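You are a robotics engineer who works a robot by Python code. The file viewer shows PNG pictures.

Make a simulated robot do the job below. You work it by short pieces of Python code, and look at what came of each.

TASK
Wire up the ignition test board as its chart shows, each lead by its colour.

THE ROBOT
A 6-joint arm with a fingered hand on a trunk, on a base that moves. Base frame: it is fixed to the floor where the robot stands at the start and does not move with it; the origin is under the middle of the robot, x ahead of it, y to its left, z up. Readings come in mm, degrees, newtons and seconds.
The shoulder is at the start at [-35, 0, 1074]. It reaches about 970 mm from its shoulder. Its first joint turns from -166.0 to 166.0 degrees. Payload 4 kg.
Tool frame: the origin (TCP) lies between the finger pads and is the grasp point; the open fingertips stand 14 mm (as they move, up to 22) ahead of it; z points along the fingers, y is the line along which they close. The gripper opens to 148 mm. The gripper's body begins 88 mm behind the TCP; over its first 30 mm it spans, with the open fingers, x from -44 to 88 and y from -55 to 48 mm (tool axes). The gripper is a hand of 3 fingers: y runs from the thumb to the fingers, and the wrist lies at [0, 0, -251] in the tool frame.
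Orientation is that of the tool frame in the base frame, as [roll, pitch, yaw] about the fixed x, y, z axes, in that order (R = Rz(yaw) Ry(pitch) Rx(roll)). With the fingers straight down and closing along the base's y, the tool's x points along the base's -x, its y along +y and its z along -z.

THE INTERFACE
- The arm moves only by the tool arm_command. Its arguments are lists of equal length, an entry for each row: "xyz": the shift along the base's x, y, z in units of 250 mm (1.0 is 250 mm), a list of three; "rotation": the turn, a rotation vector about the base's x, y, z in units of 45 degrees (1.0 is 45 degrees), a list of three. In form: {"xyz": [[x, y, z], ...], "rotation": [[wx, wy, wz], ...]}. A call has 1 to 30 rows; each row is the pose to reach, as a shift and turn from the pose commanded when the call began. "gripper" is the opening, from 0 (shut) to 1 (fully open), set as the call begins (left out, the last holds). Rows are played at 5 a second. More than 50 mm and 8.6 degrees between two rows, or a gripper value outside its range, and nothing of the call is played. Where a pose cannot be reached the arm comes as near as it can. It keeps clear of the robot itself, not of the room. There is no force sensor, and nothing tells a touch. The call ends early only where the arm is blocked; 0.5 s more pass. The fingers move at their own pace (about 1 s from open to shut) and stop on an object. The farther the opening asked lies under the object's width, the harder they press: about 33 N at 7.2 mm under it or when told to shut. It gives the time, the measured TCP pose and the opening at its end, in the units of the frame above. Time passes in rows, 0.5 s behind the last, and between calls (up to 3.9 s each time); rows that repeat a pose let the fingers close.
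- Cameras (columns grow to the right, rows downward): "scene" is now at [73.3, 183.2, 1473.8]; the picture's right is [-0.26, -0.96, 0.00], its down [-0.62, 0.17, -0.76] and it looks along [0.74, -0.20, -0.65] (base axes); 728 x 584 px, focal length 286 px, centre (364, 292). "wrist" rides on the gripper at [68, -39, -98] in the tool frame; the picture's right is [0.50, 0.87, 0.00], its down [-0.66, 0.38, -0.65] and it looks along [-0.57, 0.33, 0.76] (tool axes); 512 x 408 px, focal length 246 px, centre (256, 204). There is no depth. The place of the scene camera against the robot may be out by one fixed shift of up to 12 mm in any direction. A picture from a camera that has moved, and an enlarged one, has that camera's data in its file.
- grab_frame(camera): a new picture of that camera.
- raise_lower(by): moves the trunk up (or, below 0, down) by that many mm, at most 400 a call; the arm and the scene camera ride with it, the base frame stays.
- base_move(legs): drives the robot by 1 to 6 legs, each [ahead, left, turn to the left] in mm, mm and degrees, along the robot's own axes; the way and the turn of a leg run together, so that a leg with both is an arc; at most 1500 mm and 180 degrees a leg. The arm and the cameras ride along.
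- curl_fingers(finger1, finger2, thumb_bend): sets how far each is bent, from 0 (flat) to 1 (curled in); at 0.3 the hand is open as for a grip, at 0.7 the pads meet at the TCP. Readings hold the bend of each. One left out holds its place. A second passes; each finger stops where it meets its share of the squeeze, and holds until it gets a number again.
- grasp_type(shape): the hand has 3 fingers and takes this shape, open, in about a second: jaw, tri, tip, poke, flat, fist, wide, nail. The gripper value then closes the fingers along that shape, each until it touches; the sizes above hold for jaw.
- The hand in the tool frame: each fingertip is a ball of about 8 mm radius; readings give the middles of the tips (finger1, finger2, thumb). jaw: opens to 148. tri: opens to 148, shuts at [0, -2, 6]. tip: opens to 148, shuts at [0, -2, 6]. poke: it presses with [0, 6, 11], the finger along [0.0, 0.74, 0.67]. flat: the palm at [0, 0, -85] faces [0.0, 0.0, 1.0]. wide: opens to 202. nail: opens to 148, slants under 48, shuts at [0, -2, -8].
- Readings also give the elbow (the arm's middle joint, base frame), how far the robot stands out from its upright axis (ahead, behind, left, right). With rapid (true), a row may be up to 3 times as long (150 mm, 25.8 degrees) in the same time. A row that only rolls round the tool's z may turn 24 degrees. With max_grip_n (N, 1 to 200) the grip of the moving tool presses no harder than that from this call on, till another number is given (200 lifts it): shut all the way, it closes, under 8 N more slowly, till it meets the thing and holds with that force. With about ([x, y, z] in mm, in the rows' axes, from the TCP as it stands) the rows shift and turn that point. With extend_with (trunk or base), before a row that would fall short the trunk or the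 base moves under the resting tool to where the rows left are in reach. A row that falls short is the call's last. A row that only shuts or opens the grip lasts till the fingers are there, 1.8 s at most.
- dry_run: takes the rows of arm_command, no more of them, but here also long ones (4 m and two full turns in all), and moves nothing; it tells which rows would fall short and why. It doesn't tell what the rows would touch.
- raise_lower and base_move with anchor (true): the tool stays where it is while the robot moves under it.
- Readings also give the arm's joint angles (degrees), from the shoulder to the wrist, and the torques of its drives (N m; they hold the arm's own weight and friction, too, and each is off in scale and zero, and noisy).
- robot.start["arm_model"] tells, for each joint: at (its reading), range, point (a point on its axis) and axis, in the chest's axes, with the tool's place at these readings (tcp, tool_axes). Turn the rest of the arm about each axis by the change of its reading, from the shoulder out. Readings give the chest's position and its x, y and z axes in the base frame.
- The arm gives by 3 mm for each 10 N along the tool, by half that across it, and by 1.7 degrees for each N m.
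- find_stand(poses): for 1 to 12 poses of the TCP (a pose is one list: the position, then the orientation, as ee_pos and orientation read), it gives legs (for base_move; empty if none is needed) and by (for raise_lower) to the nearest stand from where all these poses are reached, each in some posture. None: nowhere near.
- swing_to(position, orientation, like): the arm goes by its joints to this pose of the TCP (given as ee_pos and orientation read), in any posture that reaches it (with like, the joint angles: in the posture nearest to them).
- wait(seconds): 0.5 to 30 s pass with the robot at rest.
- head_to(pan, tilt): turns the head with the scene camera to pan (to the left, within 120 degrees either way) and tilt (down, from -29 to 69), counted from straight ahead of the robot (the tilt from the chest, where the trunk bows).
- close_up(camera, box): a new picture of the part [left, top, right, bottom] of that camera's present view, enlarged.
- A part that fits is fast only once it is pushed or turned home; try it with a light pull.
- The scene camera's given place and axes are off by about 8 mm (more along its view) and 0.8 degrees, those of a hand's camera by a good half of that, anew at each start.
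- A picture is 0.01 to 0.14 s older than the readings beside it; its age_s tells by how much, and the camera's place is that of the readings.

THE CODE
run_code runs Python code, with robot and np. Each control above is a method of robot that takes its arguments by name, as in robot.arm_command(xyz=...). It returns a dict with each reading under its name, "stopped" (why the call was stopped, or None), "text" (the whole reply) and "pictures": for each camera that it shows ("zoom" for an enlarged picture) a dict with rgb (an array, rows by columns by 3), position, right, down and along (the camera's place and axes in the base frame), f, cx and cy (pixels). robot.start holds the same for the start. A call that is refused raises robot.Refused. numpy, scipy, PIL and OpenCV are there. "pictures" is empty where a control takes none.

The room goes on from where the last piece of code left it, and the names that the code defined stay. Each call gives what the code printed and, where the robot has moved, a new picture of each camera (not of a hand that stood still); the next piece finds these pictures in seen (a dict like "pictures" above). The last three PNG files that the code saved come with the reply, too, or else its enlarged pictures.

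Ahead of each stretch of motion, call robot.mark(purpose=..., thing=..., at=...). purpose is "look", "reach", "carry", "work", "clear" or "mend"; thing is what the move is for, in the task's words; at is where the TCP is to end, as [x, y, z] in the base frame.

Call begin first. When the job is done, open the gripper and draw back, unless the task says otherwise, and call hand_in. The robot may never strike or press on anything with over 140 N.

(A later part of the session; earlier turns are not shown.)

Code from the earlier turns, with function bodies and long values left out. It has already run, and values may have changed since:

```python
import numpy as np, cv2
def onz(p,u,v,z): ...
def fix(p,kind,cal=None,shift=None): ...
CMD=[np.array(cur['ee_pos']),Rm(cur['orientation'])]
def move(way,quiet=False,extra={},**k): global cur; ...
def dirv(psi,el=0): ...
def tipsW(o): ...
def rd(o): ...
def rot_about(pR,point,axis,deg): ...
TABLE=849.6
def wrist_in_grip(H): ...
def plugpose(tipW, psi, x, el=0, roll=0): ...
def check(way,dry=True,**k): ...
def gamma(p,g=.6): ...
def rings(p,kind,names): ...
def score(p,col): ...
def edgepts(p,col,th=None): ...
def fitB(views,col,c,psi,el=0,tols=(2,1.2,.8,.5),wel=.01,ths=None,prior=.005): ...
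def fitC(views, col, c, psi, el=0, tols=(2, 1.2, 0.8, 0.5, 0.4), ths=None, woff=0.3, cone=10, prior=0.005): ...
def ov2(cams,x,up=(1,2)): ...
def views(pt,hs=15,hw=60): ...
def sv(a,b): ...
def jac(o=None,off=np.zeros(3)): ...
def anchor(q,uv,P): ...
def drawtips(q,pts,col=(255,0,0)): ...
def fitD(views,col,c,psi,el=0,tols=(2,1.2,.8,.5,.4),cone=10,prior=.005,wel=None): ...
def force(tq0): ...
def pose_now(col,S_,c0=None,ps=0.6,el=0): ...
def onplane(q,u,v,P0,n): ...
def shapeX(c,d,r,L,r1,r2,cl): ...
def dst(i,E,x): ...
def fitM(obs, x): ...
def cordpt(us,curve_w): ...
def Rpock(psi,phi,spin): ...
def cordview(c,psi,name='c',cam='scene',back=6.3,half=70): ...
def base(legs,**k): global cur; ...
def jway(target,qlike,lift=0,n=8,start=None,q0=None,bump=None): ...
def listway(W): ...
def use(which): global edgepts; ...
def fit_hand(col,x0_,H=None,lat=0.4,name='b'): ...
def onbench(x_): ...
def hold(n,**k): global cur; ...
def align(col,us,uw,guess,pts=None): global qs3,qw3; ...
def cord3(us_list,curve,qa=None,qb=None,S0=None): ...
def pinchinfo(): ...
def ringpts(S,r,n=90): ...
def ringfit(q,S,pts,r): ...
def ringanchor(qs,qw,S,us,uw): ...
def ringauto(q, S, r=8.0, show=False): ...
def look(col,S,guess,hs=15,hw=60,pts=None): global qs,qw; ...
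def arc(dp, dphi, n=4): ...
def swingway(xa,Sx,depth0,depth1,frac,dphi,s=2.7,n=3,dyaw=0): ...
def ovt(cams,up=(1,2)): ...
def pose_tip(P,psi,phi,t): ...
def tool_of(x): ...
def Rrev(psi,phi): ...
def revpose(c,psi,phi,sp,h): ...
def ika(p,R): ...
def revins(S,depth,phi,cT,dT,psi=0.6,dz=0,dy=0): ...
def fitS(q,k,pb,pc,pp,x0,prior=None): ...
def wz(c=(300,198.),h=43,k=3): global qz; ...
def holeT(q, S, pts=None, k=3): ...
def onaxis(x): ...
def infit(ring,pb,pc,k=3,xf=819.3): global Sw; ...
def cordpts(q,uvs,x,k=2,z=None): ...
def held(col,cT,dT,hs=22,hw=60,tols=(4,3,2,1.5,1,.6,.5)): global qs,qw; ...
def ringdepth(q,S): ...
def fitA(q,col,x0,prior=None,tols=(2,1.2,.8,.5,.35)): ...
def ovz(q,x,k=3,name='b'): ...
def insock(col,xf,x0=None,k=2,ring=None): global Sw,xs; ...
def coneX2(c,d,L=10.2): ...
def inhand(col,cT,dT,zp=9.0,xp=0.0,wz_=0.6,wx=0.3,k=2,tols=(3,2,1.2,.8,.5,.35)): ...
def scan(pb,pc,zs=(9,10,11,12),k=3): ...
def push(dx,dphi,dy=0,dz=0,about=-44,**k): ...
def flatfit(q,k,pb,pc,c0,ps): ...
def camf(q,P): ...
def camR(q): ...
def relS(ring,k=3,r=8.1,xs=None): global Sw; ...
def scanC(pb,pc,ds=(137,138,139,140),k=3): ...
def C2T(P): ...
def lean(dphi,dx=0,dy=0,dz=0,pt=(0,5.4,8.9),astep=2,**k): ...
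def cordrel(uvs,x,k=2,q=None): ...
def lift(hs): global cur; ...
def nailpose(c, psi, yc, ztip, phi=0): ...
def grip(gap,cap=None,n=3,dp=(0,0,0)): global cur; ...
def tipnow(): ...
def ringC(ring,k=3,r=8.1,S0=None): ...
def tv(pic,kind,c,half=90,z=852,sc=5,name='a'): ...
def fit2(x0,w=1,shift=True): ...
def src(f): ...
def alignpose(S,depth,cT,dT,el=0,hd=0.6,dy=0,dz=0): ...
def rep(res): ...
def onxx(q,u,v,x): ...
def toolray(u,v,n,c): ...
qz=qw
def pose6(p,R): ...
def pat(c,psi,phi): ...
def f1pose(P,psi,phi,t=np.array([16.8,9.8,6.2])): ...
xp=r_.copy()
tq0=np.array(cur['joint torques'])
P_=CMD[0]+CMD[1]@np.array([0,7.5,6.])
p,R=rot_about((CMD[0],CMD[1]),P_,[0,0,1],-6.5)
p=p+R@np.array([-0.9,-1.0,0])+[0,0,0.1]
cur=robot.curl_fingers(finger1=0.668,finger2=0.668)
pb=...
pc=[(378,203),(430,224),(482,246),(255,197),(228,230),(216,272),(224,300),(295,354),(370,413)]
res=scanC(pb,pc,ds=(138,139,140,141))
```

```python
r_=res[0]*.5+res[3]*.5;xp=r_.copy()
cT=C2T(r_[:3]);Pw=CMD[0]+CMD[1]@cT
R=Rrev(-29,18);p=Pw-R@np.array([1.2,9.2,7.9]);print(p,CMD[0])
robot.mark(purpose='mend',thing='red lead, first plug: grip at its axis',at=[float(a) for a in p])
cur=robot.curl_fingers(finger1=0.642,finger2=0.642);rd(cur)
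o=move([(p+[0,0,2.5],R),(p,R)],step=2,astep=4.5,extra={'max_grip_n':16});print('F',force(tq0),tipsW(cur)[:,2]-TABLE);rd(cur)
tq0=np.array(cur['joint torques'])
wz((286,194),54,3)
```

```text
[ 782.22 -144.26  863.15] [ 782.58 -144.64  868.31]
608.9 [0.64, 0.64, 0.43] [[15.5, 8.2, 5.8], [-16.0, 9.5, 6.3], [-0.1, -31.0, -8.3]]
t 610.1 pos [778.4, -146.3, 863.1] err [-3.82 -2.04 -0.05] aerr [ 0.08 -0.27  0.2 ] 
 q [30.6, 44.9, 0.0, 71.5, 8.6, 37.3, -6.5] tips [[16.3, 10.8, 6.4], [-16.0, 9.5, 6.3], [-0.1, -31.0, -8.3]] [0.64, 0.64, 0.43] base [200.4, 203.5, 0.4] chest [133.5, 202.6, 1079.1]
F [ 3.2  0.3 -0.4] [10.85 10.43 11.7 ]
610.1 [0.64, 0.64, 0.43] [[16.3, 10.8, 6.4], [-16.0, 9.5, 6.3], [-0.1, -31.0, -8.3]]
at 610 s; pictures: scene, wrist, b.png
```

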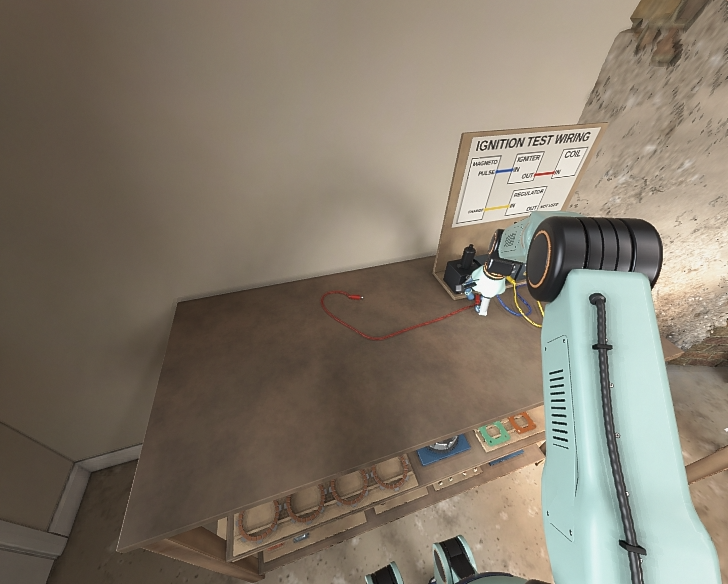

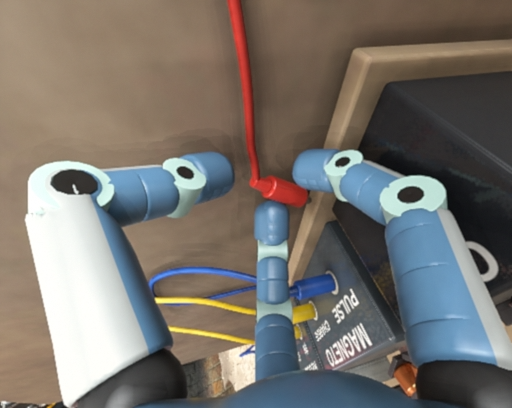

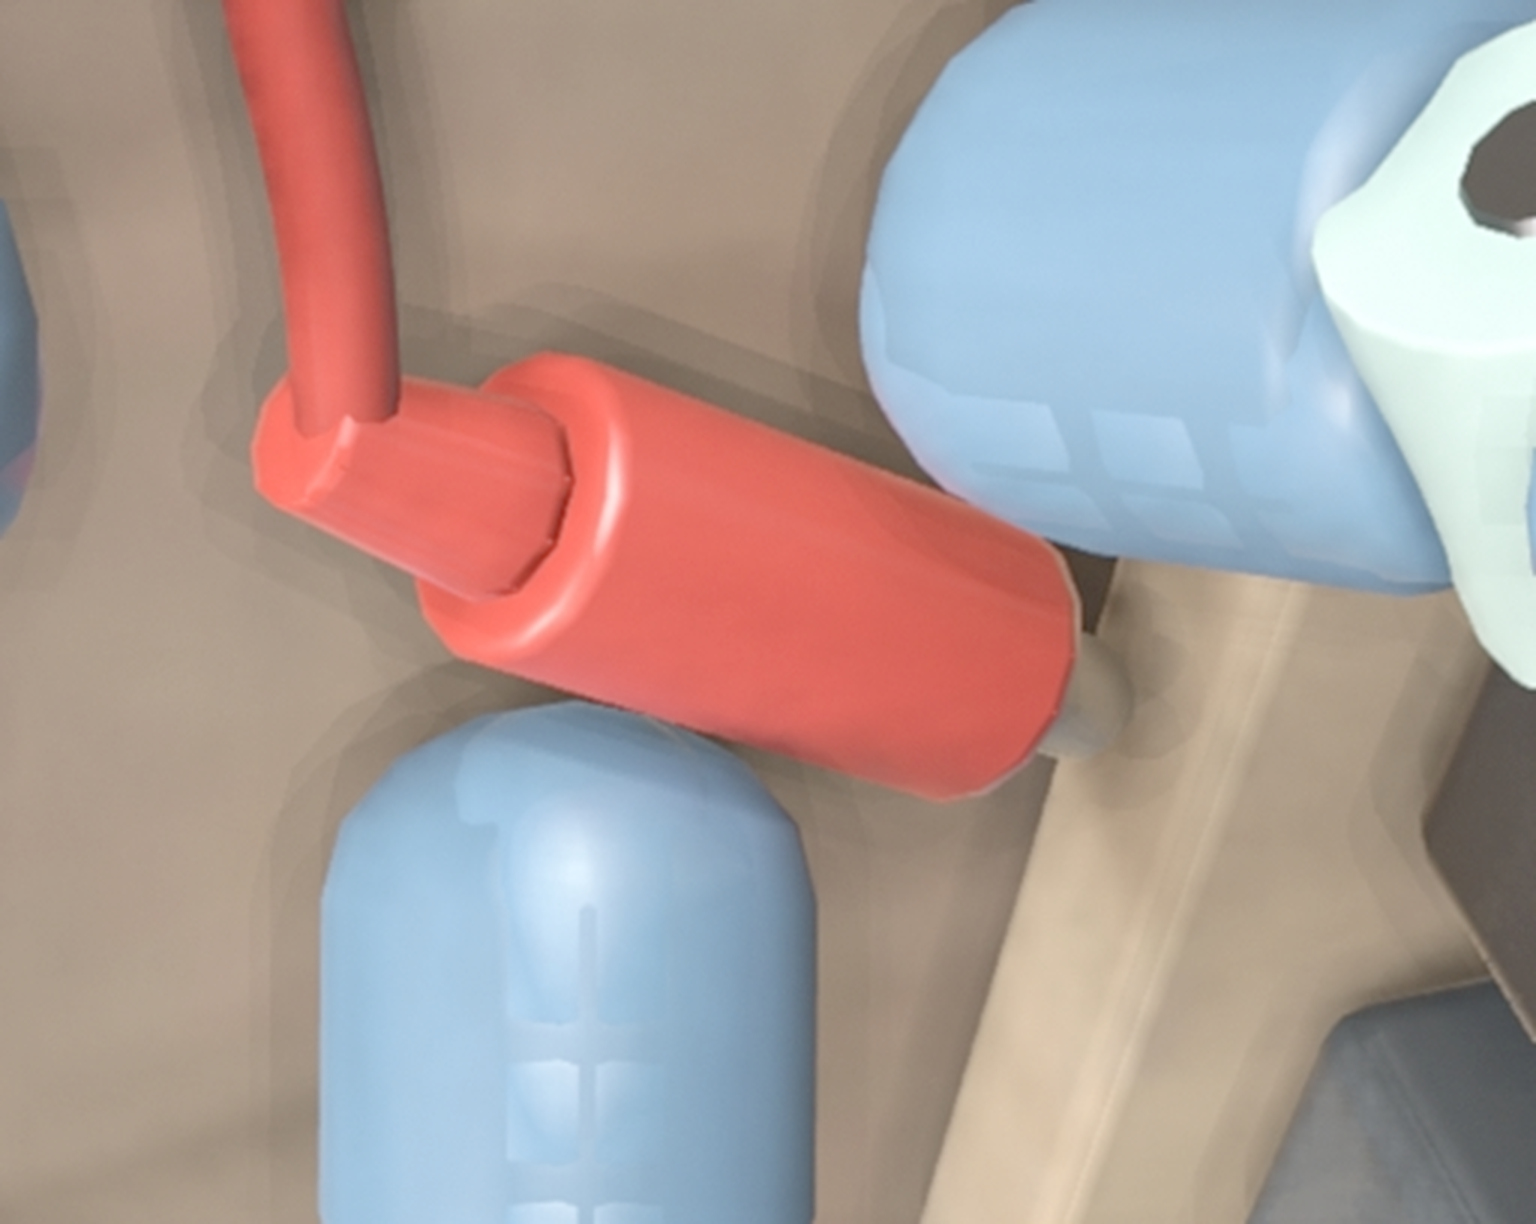

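```python
pb=[(482,385),(510,365),(548,352),(590,359),(680,394),(800,439),(920,485),(1010,525),(1055,548),(1078,595),(1076,660),(1058,715),(1025,765),(985,793),(940,801),(860,777),(740,742),(600,700),(480,664),(440,642),(422,612),(417,580)]
pc=[(410,378),(445,383),(475,387),(288,375),(262,405),(250,450),(258,490),(290,515),(350,545),(405,571)]
x0=np.r_[785,-149,856,-28,0.];res=scanC(pb,pc,ds=(137,138,139));rep(res)
for r_ in res:
    d=dirv(r_[3],r_[4]);print('pinch pt',C2T(r_[:3]-4*d),'cone end',(r_[:3]-23.2*d).round(1))
print(tipsW(cur))
fw=fix(robot.grab_frame(camera='wrist')['pictures']['wrist'],'wrist')
print('cord w',[onz(fw,u,v,TABLE+4.5).round(1).tolist() for u,v in [(253,165),(249,120),(245,60),(235,2)]])
```

```text
None [-33.34  -0.62] 0.079 cam [ 16.36  -6.6  138.71] tool [-0.37  8.84  9.97] cone end [  1.5  -13.05   2.51] tip-S [ 807.22 -164.22  856.97]
137 [-34.17  -1.85] 0.095 cam [ 16.17  -6.51 137.06] tool [0.41 8.17 8.66] cone end [  2.62 -13.53   0.74] tip-S [ 806.49 -163.3   857.53]
138 [-33.69  -1.14] 0.081 cam [ 16.28  -6.56 138.02] tool [-0.05  8.56  9.43] cone end [  1.97 -13.25   1.77] tip-S [ 806.92 -163.84  857.2 ]
139 [-33.19  -0.41] 0.079 cam [ 16.39  -6.61 138.99] tool [-0.51  8.95 10.19] cone end [  1.31 -12.97   2.81] tip-S [ 807.35 -164.38  856.87]
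[ 788.68 -152.02  857.21] yaw -4.9 pitch down 18.8
[ 788.13 -150.84  858.25] yaw -5.8 pitch down 20.0
[ 788.45 -151.53  857.64] yaw -5.3 pitch down 19.3
[ 788.77 -152.22  857.03] yaw -4.7 pitch down 18.5
pinch pt [-0.05  5.07  8.68] cone end [ 769.3 -139.3  857.5]
pinch pt [0.79 4.43 7.29] cone end [ 768.9 -137.8  859. ]
pinch pt [0.3  4.8  8.11] cone end [ 769.1 -138.7  858.1]
pinch pt [-0.19  5.17  8.92] cone end [ 769.4 -139.5  857.2]
[[ 797.   -137.91  860.45]
 [ 780.33 -165.61  860.03]
 [ 750.28 -130.95  861.3 ]]
cord w [[769.9, -131.4, 854.1], [767.1, -106.8, 854.1], [765.0, -84.1, 854.1], [761.8, -68.5, 854.1]]
at 610 s; pictures: none, as the robot has not moved
```

```python
r_=res[0];xp=r_.copy()
R=Rrev(-32.5,20);cT=np.array([1.2,11.0,11.9]);Pw=r_[:3]+[2.3,1.9,-0.4]
p=Pw-R@cT;print(p,CMD[0],(p+R@np.array([0,6.5,6.4]))[2]+0.4-851)
robot.mark(purpose='mend',thing='red lead, first plug: pick it up again',at=[float(a) for a in p])
o=move([(p,R)],step=2.5,astep=3,extra={'max_grip_n':8});print('F',force(tq0),tipsW(cur)[:,2]-TABLE);rd(cur)
tq0=np.array(cur['joint torques'])
wz((286,194),54,3)
```

```text
[ 778.18 -143.39  864.23] [ 782.22 -144.26  863.15] 9.838867355863044
t 610.9 pos [774.8, -145.6, 865.0] err [-3.38 -2.21  0.77] aerr [-0.11 -0.17 -0.1 ] 
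 q [30.1, 43.3, 0.0, 74.9, 6.5, 33.5, -0.8] tips [[18.2, 12.8, 6.0], [-16.0, 9.5, 6.3], [-0.1, -31.0, -8.3]] [0.62, 0.64, 0.43] base [200.5, 203.5, 0.4] chest [133.9, 202.5, 1079.2]
F [-2.1  0.4  0.2] [14.19 12.77 12.49]
610.9 [0.62, 0.64, 0.43] [[18.2, 12.8, 6.0], [-16.0, 9.5, 6.3], [-0.1, -31.0, -8.3]]
at 611 s; pictures: scene, wrist, b.png
```

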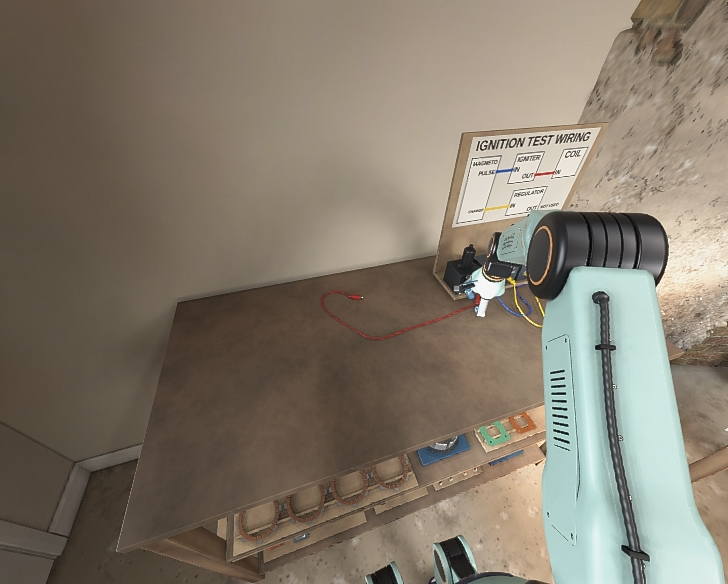

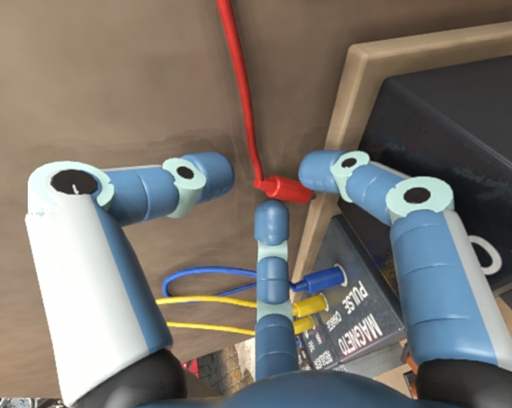

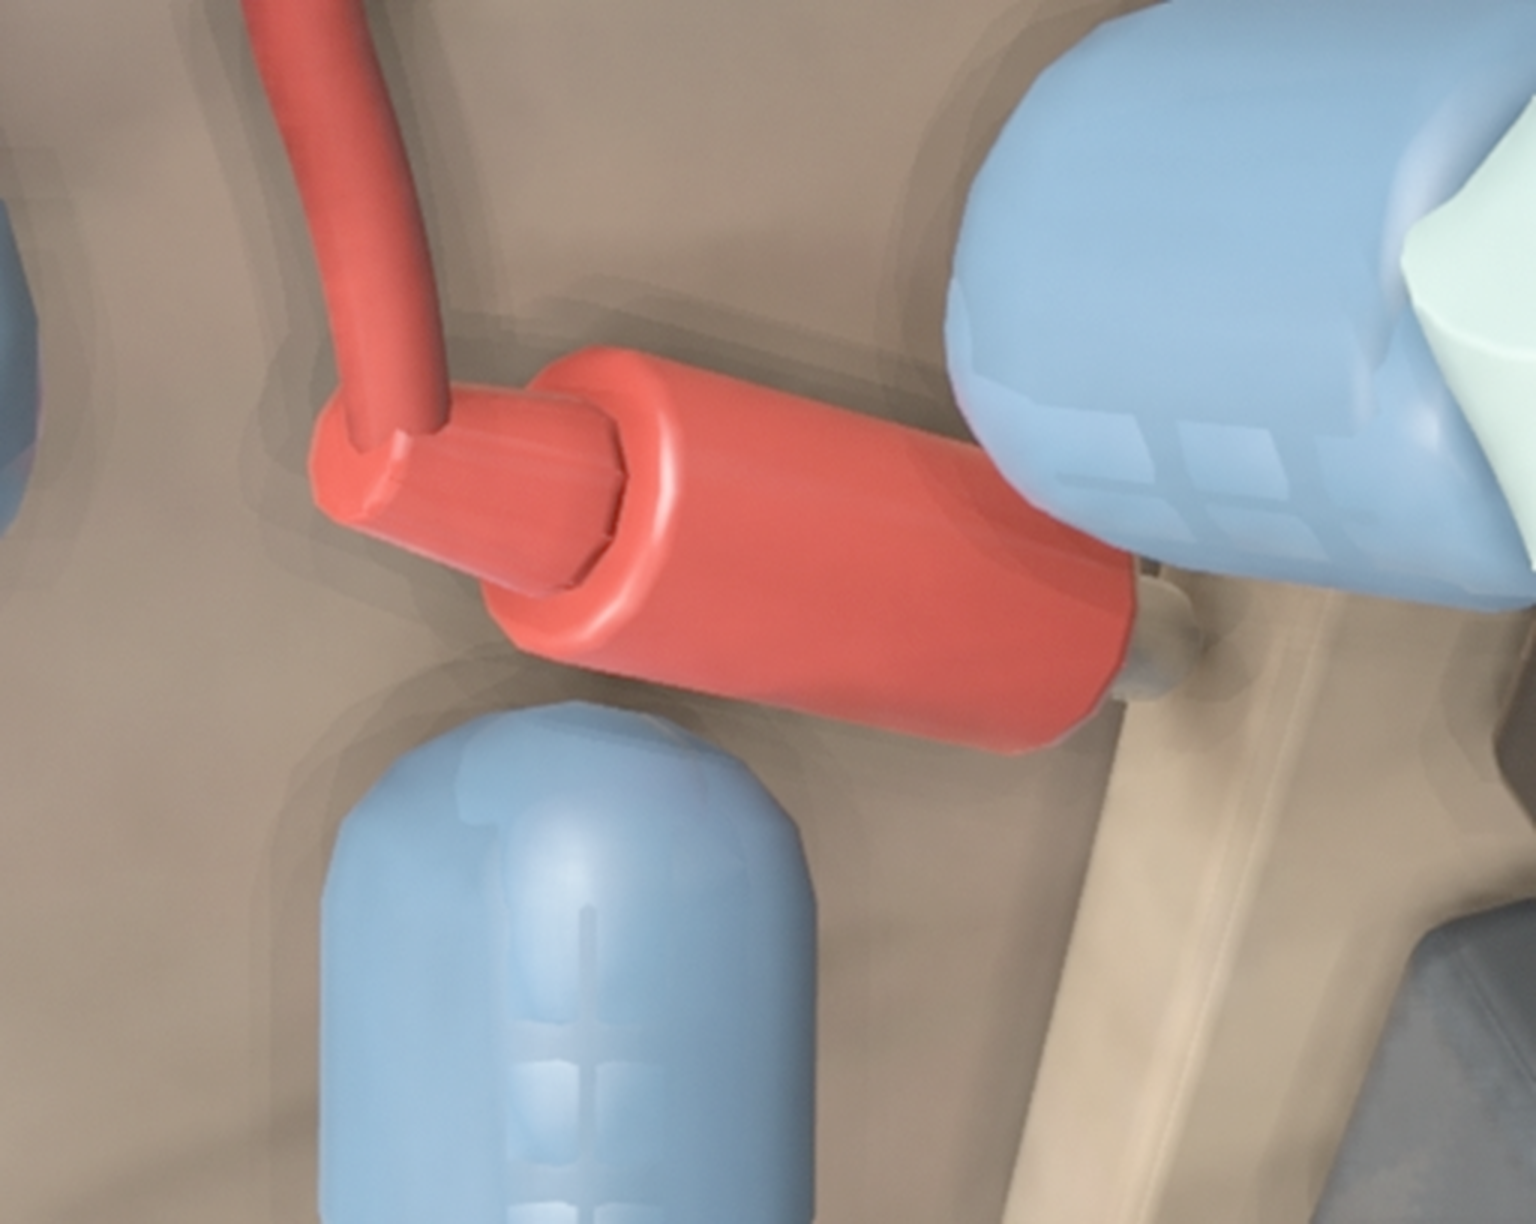

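```python
pb=[(528,385),(555,362),(600,347),(640,352),(730,378),(850,411),(965,441),(482,585),(492,618),(520,651),(600,669),(720,695),(860,724),(970,747),(1015,754),(1060,740),(1100,702),(1126,650),(1137,595)]
pc=[(462,382),(495,385),(520,387),(340,388),(317,420),(308,465),(317,502),(345,525),(410,550),(470,575)]
x0=xp.copy();res=scanC(pb,pc,ds=(139,140,141));rep(res)
for r_ in res:
    d=dirv(r_[3],r_[4]);print('pinch pt',C2T(r_[:3]-4.5*d))
print(tipsW(cur))
```

```text
None [-33.98  -1.27] 0.053 cam [ 18.83  -7.78 139.97] tool [ 0.94 10.92 11.71] cone end [  1.51 -10.69   3.27] tip-S [ 805.86 -164.93  857.8 ]
139 [-34.43  -1.92] 0.06 cam [ 18.71  -7.73 139.03] tool [ 1.38 10.53 10.96] cone end [  2.13 -10.98   2.28] tip-S [ 805.46 -164.37  858.12]
140 [-33.96  -1.25] 0.052 cam [ 18.83  -7.78 140.  ] tool [ 0.93 10.93 11.73] cone end [  1.49 -10.68   3.3 ] tip-S [ 805.87 -164.95  857.79]
141 [-33.47  -0.56] 0.061 cam [ 18.96  -7.83 140.97] tool [ 0.48 11.34 12.5 ] cone end [  0.84 -10.38   4.34] tip-S [ 806.28 -165.52  857.47]
[ 787.45 -152.53  858.3 ] yaw -1.5 pitch down 21.3
[ 787.16 -151.83  858.86] yaw -2.0 pitch down 22.0
[ 787.46 -152.55  858.28] yaw -1.5 pitch down 21.3
[ 787.77 -153.28  857.69] yaw -1.0 pitch down 20.6
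pinch pt [ 1.05  6.73 10.07]
pinch pt [1.52 6.36 9.28]
pinch pt [ 1.04  6.74 10.1 ]
pinch pt [ 0.55  7.13 10.92]
[[ 796.47 -137.86  863.79]
 [ 775.52 -165.05  862.37]
 [ 747.82 -128.47  862.09]]
at 611 s; pictures: none, as the robot has not moved
```

```python
o=move([(CMD[0]+[-0.8,0,-0.6],CMD[1])],step=3,quiet=True);print('F',force(tq0),tipsW(cur)[:2,2]-TABLE)
cur=robot.curl_fingers(finger1=0.681,finger2=0.681);rd(cur);print('F',force(tq0),cur['ee_pos'])
robot.mark(purpose='carry',thing='red lead, first plug to the corner of the ledge',at=[783.,-96.,872.])
o=move([(CMD[0]+[-0.7,0.3,1.5],CMD[1]),(CMD[0]+[-5,3,4.5],CMD[1])],step=2,quiet=True);rd(cur);print('F',force(tq0),cur['ee_pos'])
wz((286,194),54,3)
```

```text
F [-0.  -0.4 -0.4] [14.8  13.07]
612.4 [0.64, 0.67, 0.43] [[17.6, 8.8, 6.4], [-11.6, 6.1, 6.2], [-0.1, -31.0, -8.3]]
F [-0.7 -0.8 -1. ] [775.0, -145.3, 865.4]
613.8 [0.64, 0.68, 0.43] [[17.6, 8.8, 6.4], [-11.6, 6.1, 6.2], [-0.1, -31.0, -8.3]]
F [-0.3 -0.6 -1.3] [770.0, -143.1, 869.2]
at 614 s; pictures: scene, wrist, b.png
```

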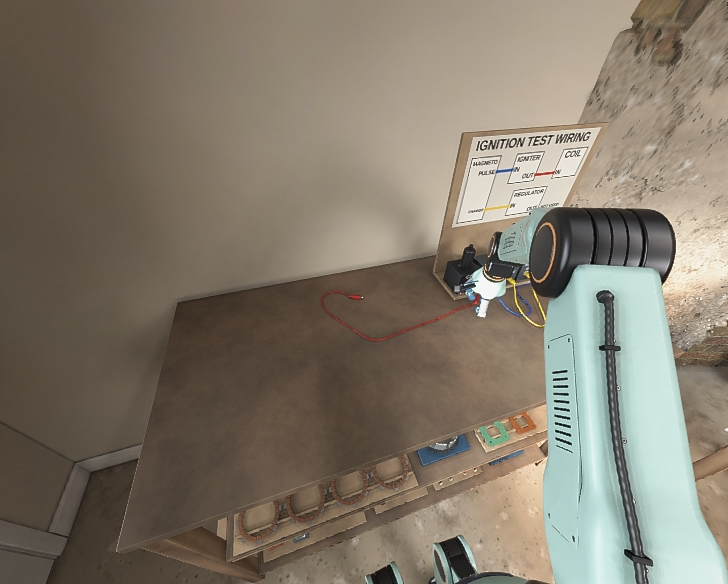

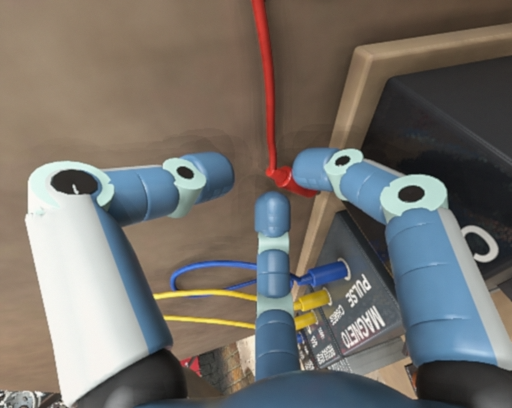

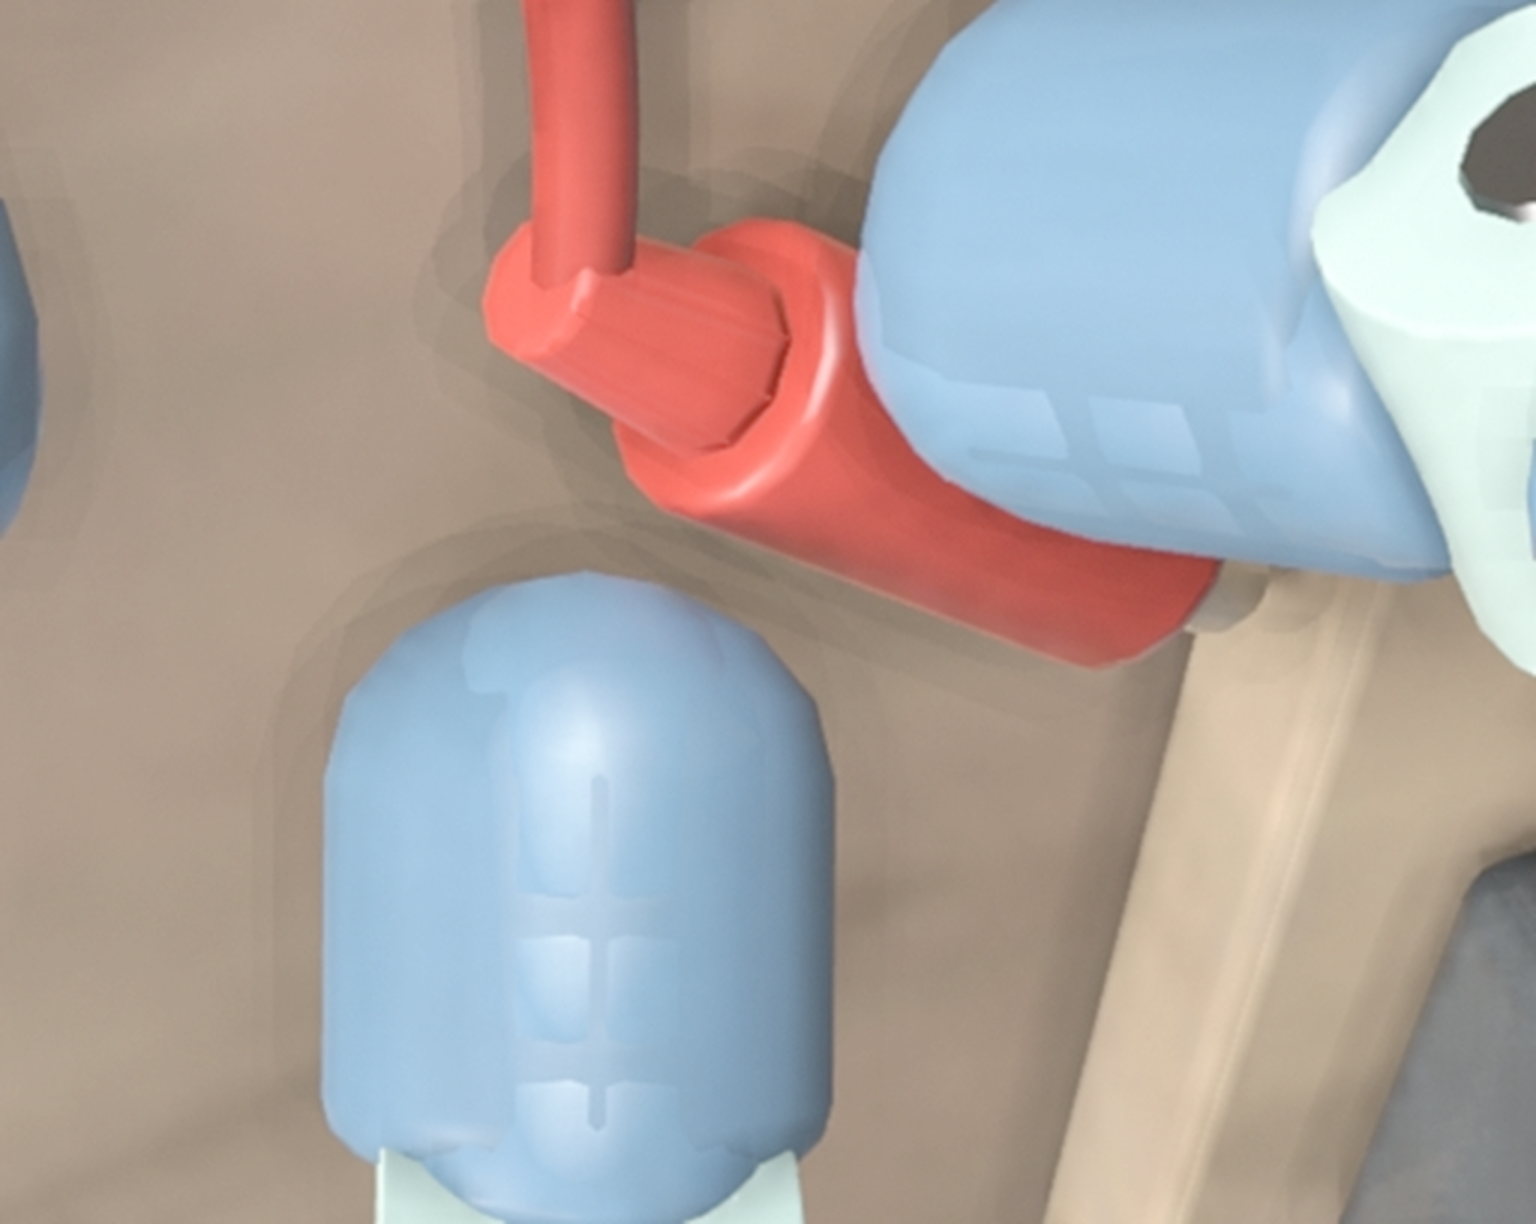

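```python
pb=[(695,243),(720,226),(765,219),(805,226),(850,248),(614,425),(622,470),(660,507),(720,530),(820,566),(940,610),(1040,648),(1095,667),(1135,658),(1175,625),(1205,585)]
pc=[(645,238),(685,246),(525,224),(495,255),(483,300),(490,340),(520,362),(570,391),(605,413)]
x0=xp.copy();res=scanC(pb,pc,ds=(143,144,145));rep(res)
```

```text
None [-39.59  -0.46] 0.087 cam [ 24.31 -12.5  144.8 ] tool [ 4.09 15.39 18.48] cone end [ 6.9  -6.18 10.41] tip-S [ 807.04 -163.    856.  ]
143 [-40.02  -1.51] 0.1 cam [ 24.05 -12.37 143.04] tool [ 4.87 14.64 17.06] cone end [ 7.84 -6.75  8.6 ] tip-S [ 806.35 -161.83  856.67]
144 [-39.78  -0.93] 0.088 cam [ 24.2  -12.45 144.02] tool [ 4.44 15.06 17.85] cone end [ 7.32 -6.44  9.6 ] tip-S [ 806.73 -162.48  856.29]
145 [-39.54  -0.34] 0.085 cam [ 24.34 -12.52 145.  ] tool [ 4.01 15.47 18.64] cone end [ 6.79 -6.12 10.61] tip-S [ 807.12 -163.13  855.92]
[ 789.93 -148.85  856.17] yaw -7.4 pitch down 20.4
[ 789.35 -147.56  857.25] yaw -7.9 pitch down 21.4
[ 789.67 -148.28  856.65] yaw -7.6 pitch down 20.8
[ 790.   -149.    856.05] yaw -7.3 pitch down 20.2
at 614 s; pictures: none, as the robot has not moved
```

```python
r_=res[0];xp=r_.copy();cT=C2T(r_[:3]);Pw=CMD[0]+CMD[1]@cT
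R=Rrev(-35.5,20);p=Pw-R@np.array([0.6,14.5,12.7]);print(p,CMD[0],Pw-r_[:3])
robot.mark(purpose='mend',thing='red lead, first plug: pick it up again',at=[float(a) for a in p])
cur=robot.curl_fingers(finger1=0.645,finger2=0.645);rd(cur)
o=move([(p+[0,0,3],R),(p,R)],step=2.2,astep=3);print('F',force(tq0),tipsW(cur)-[0,0,TABLE]);rd(cur)
tq0=np.array(cur['joint torques'])
wz((290,194),54,3)
```

```text
[ 777.13 -138.16  863.  ] [ 772.38 -140.39  868.13] [ 2.17  0.75 -0.14]
614.6 [0.64, 0.65, 0.43] [[16.4, 9.2, 5.7], [-16.5, 9.4, 6.0], [-0.1, -31.0, -8.3]]
t 615.9 pos [774.5, -140.6, 864.6] err [-2.63 -2.44  1.6 ] aerr [-0.  -0.   0.2] 
 q [29.3, 43.0, 0.0, 75.7, 4.0, 33.1, 4.5] tips [[16.4, 9.2, 5.7], [-17.2, 9.4, 6.2], [-0.1, -31.0, -8.3]] [0.64, 0.64, 0.43] base [200.5, 203.5, 0.4] chest [134.0, 202.6, 1079.2]
F [-0.4 -1.  -1.6] [[ 792.62 -133.34   12.79]
 [ 773.5  -160.97   12.39]
 [ 748.35 -122.21   12.2 ]]
615.9 [0.64, 0.64, 0.43] [[16.4, 9.2, 5.7], [-17.2, 9.4, 6.2], [-0.1, -31.0, -8.3]]
at 616 s; pictures: scene, wrist, b.png
```

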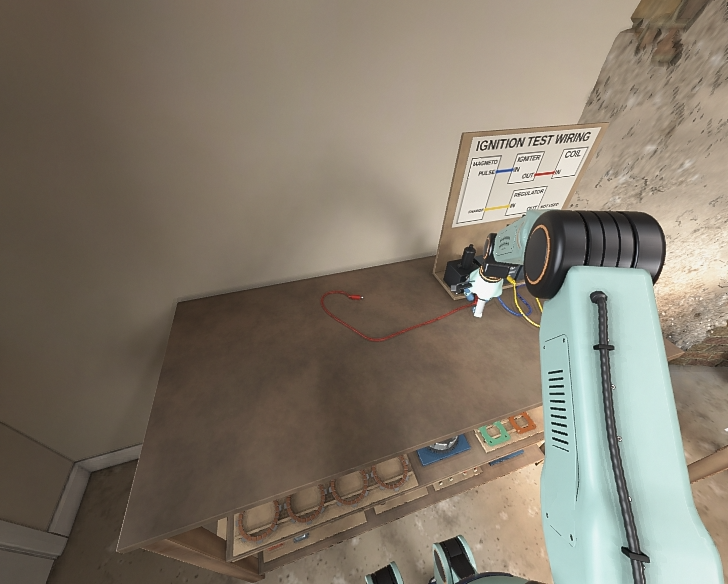

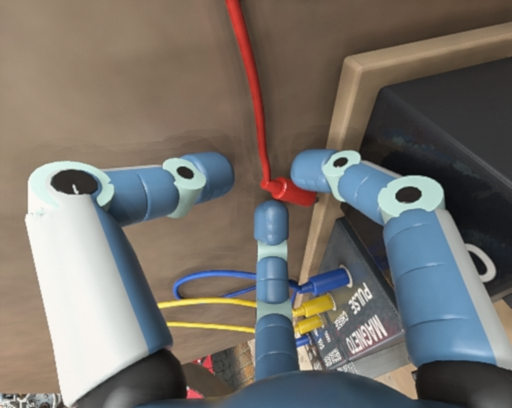

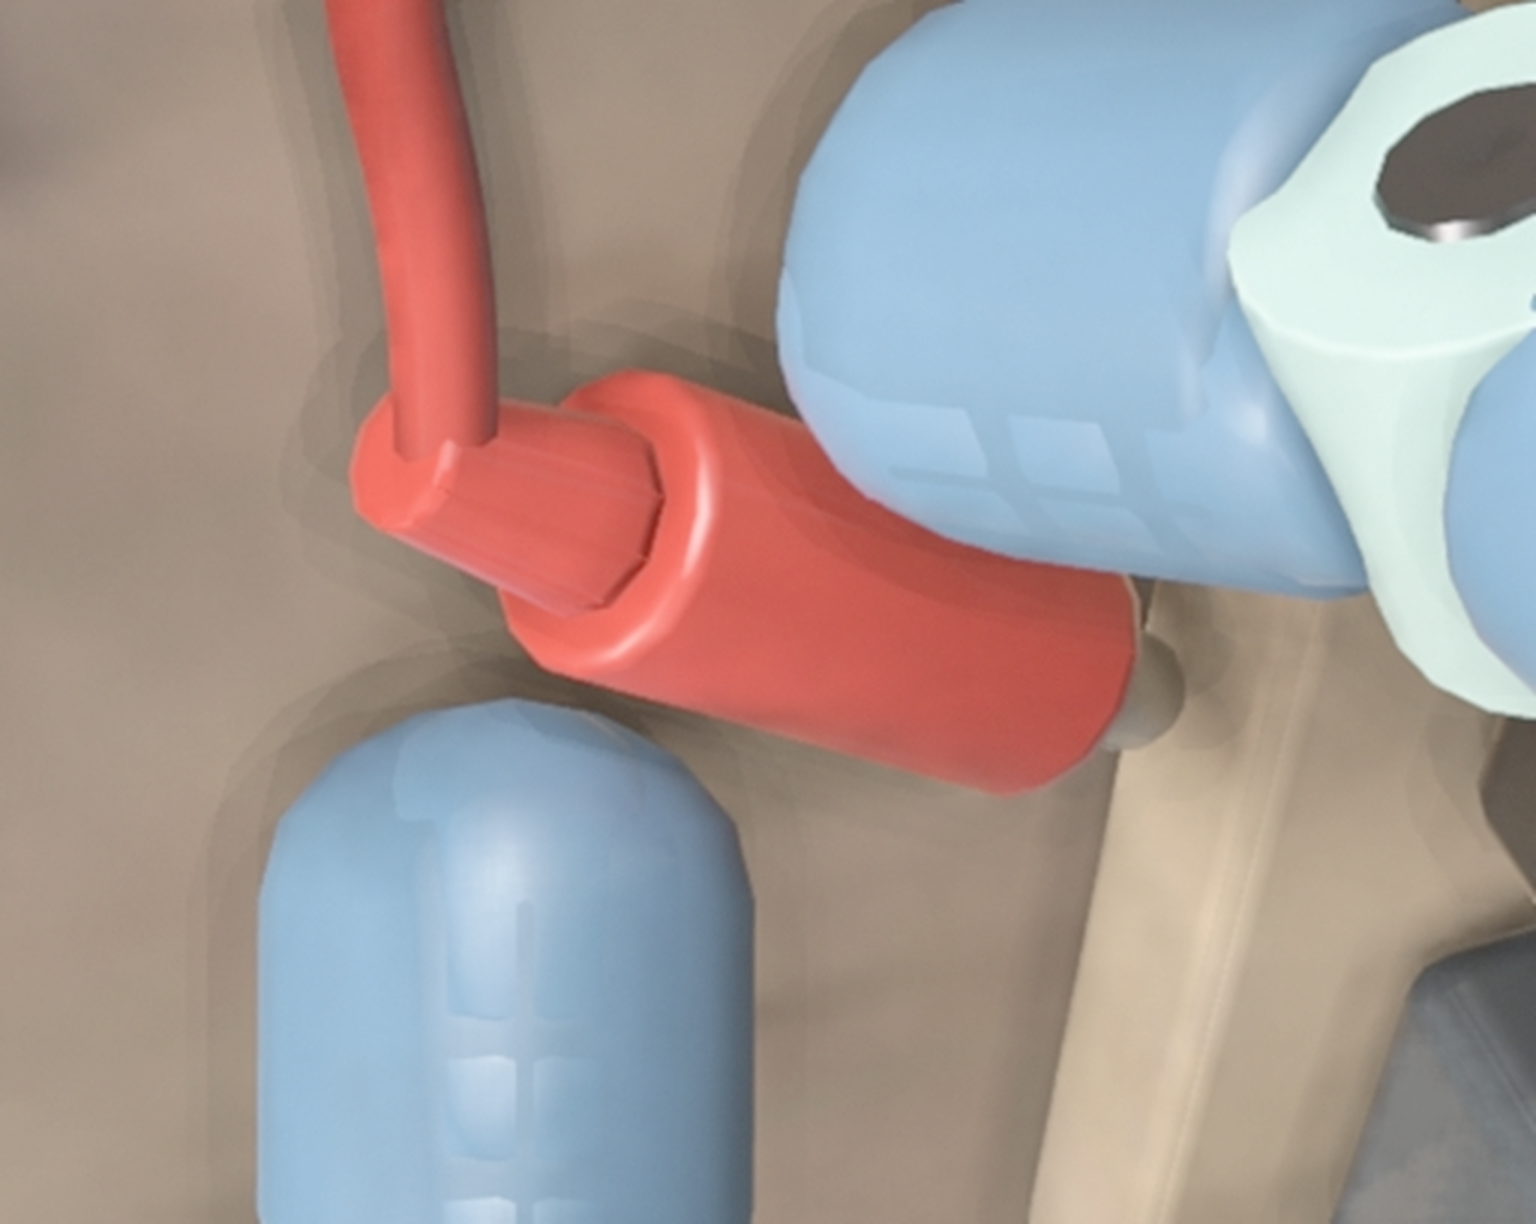

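```python
pb=[(562,403),(590,384),(632,370),(675,378),(740,400),(795,419),(499,595),(508,628),(540,663),(620,688),(740,722),(870,759),(965,787),(1005,796),(1050,783),(1095,745),(1124,695),(1138,640),(1133,590)]
pc=[(508,400),(550,406),(388,395),(362,425),(350,470),(357,510),(385,532),(440,558),(488,582)]
x0=xp.copy();res=scanC(pb,pc,ds=(140,141,142));rep(res)
for r_ in res:
    d=dirv(r_[3],r_[4]);print('pinch pt',C2T(r_[:3]-8*d))
```

```text
None [-39.76  -0.61] 0.065 cam [ 21.92  -6.58 142.08] tool [ 0.55 14.74 12.55] cone end [ 2.37 -6.9   4.39] tip-S [ 807.01 -164.64  857.81]
140 [-40.53  -1.91] 0.09 cam [ 21.62  -6.51 140.06] tool [ 1.48 13.85 10.96] cone end [ 3.62 -7.57  2.32] tip-S [ 806.22 -163.31  858.5 ]
141 [-40.16  -1.29] 0.072 cam [ 21.76  -6.54 141.03] tool [ 1.03 14.28 11.72] cone end [ 3.02 -7.25  3.31] tip-S [ 806.6  -163.95  858.17]
142 [-39.79  -0.66] 0.064 cam [ 21.91  -6.58 142.  ] tool [ 0.58 14.7  12.49] cone end [ 2.42 -6.93  4.31] tip-S [ 806.98 -164.59  857.84]
[ 789.94 -150.44  858.05] yaw -4.8 pitch down 20.6
[ 789.36 -148.89  859.24] yaw -5.7 pitch down 21.9
[ 789.64 -149.64  858.67] yaw -5.3 pitch down 21.3
[ 789.92 -150.38  858.1 ] yaw -4.9 pitch down 20.6
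pinch pt [1.17 7.27 9.73]
pinch pt [2.22 6.46 7.98]
pinch pt [1.72 6.85 8.82]
pinch pt [1.22 7.24 9.67]
at 616 s; pictures: none, as the robot has not moved
```

```python
cur=robot.curl_fingers(finger1=0.681,finger2=0.681);rd(cur);print('F',force(tq0),cur['ee_pos'])
robot.mark(purpose='carry',thing='red lead, first plug to the corner of the ledge',at=[783.,-90.,874.])
o=move([(CMD[0]+[-1,0.7,1.8],CMD[1]),(CMD[0]+[-8,9,4],CMD[1]),(CMD[0]+[-16,34,4.5],CMD[1])],step=4,quiet=True);rd(cur);print('F',force(tq0),cur['ee_pos'])
wz((290,194),54,3)
```

```text
617.2 [0.67, 0.66, 0.43] [[10.8, 6.4, 6.7], [-11.7, 6.2, 7.3], [-0.1, -31.0, -8.3]]
F [-0.2  0.2 -2.5] [774.4, -140.0, 865.9]
619.7 [0.69, 0.68, 0.43] [[8.8, 6.2, 5.6], [-9.4, 6.1, 6.7], [-0.1, -31.0, -8.3]]
F [ 0.9  0.5 -2.5] [756.7, -106.9, 868.7]
at 620 s; pictures: scene, wrist, b.png
```

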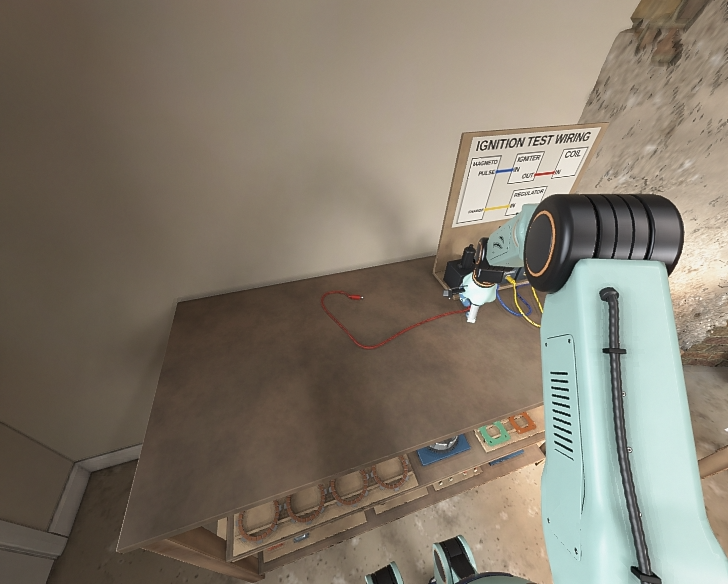

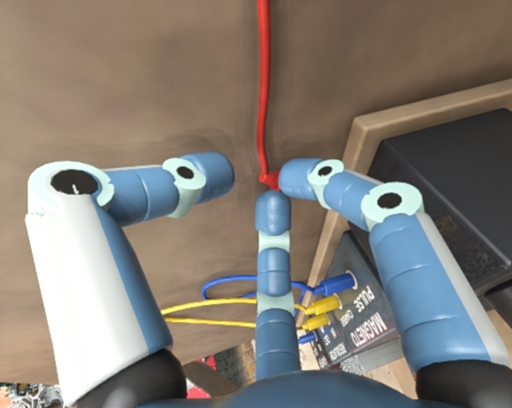

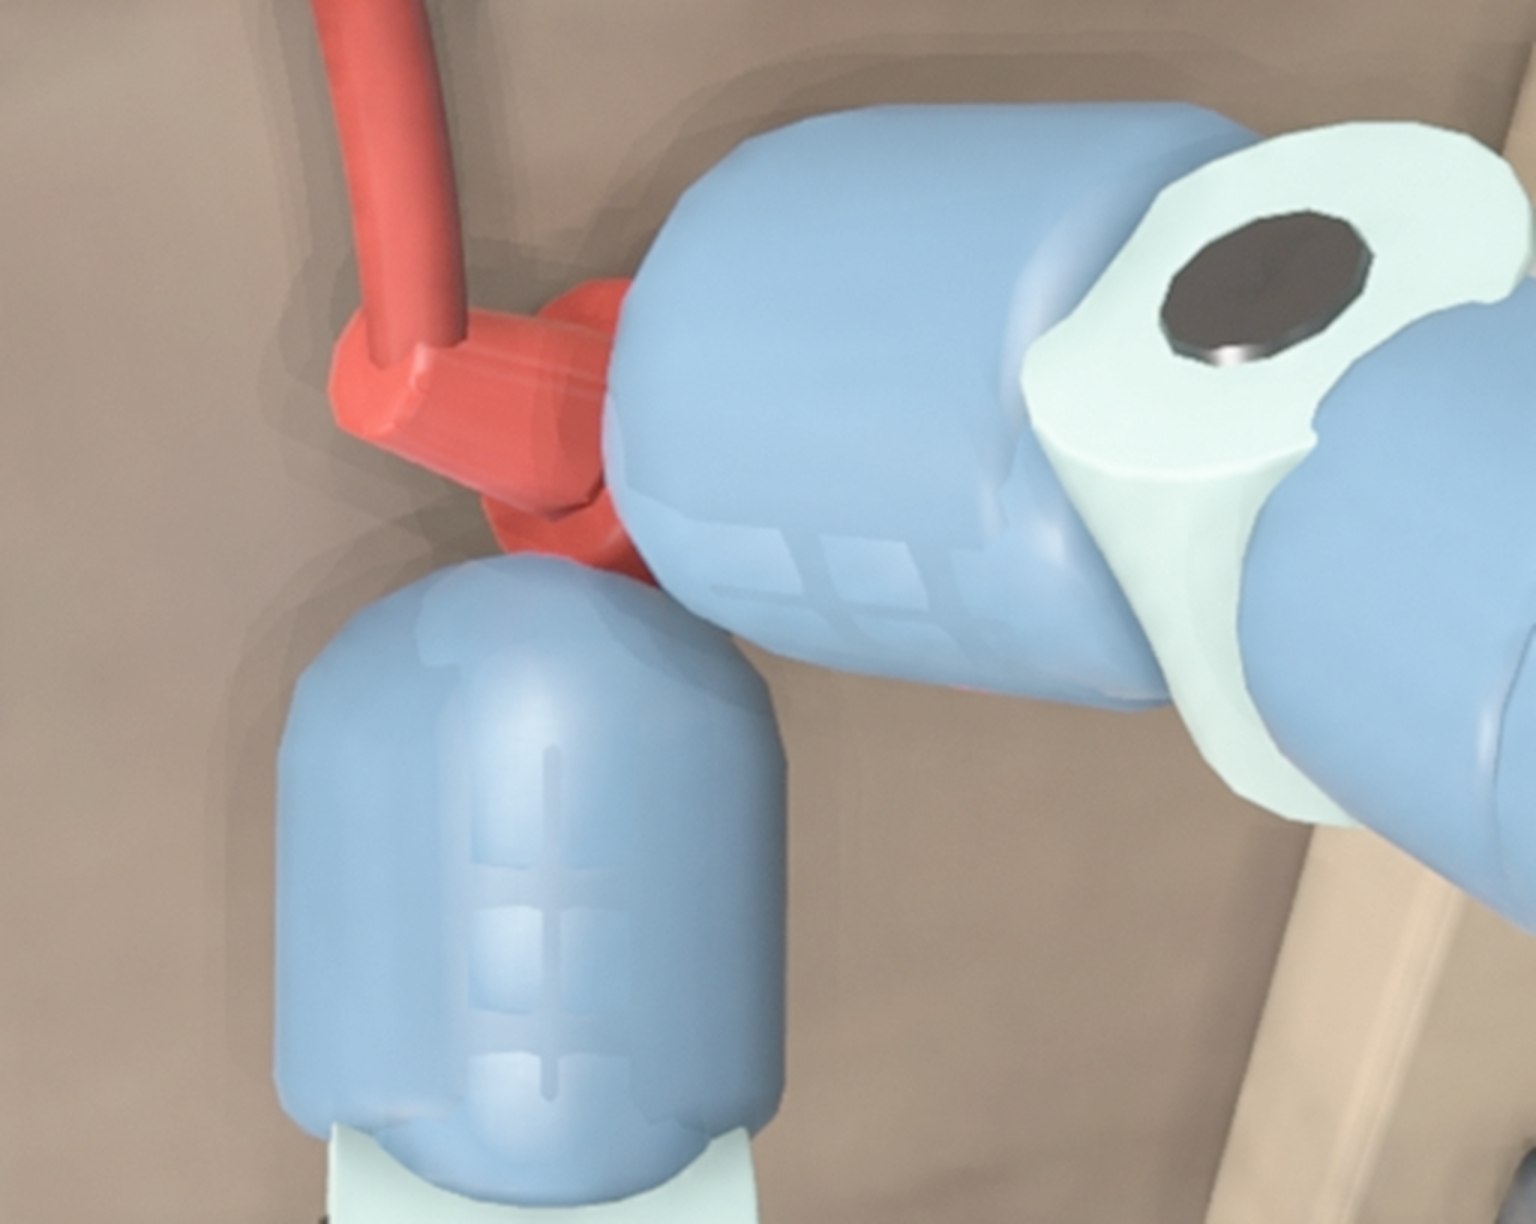

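```python
robot.mark(purpose='mend',thing='red lead, first plug: pick it up again',at=[763.,-110.,866.])
cur=robot.curl_fingers(finger1=0.64,finger2=0.64);rd(cur);print('F',force(tq0),cur['ee_pos'])
wz((290,186),54,3)
```

```text
620.9 [0.64, 0.64, 0.43] [[15.9, 9.7, 6.0], [-16.1, 9.0, 6.2], [-0.1, -31.0, -8.3]]
F [ 0.8 -0.2 -1.4] [756.9, -107.0, 868.4]
at 621 s; pictures: scene, wrist, b.png
```

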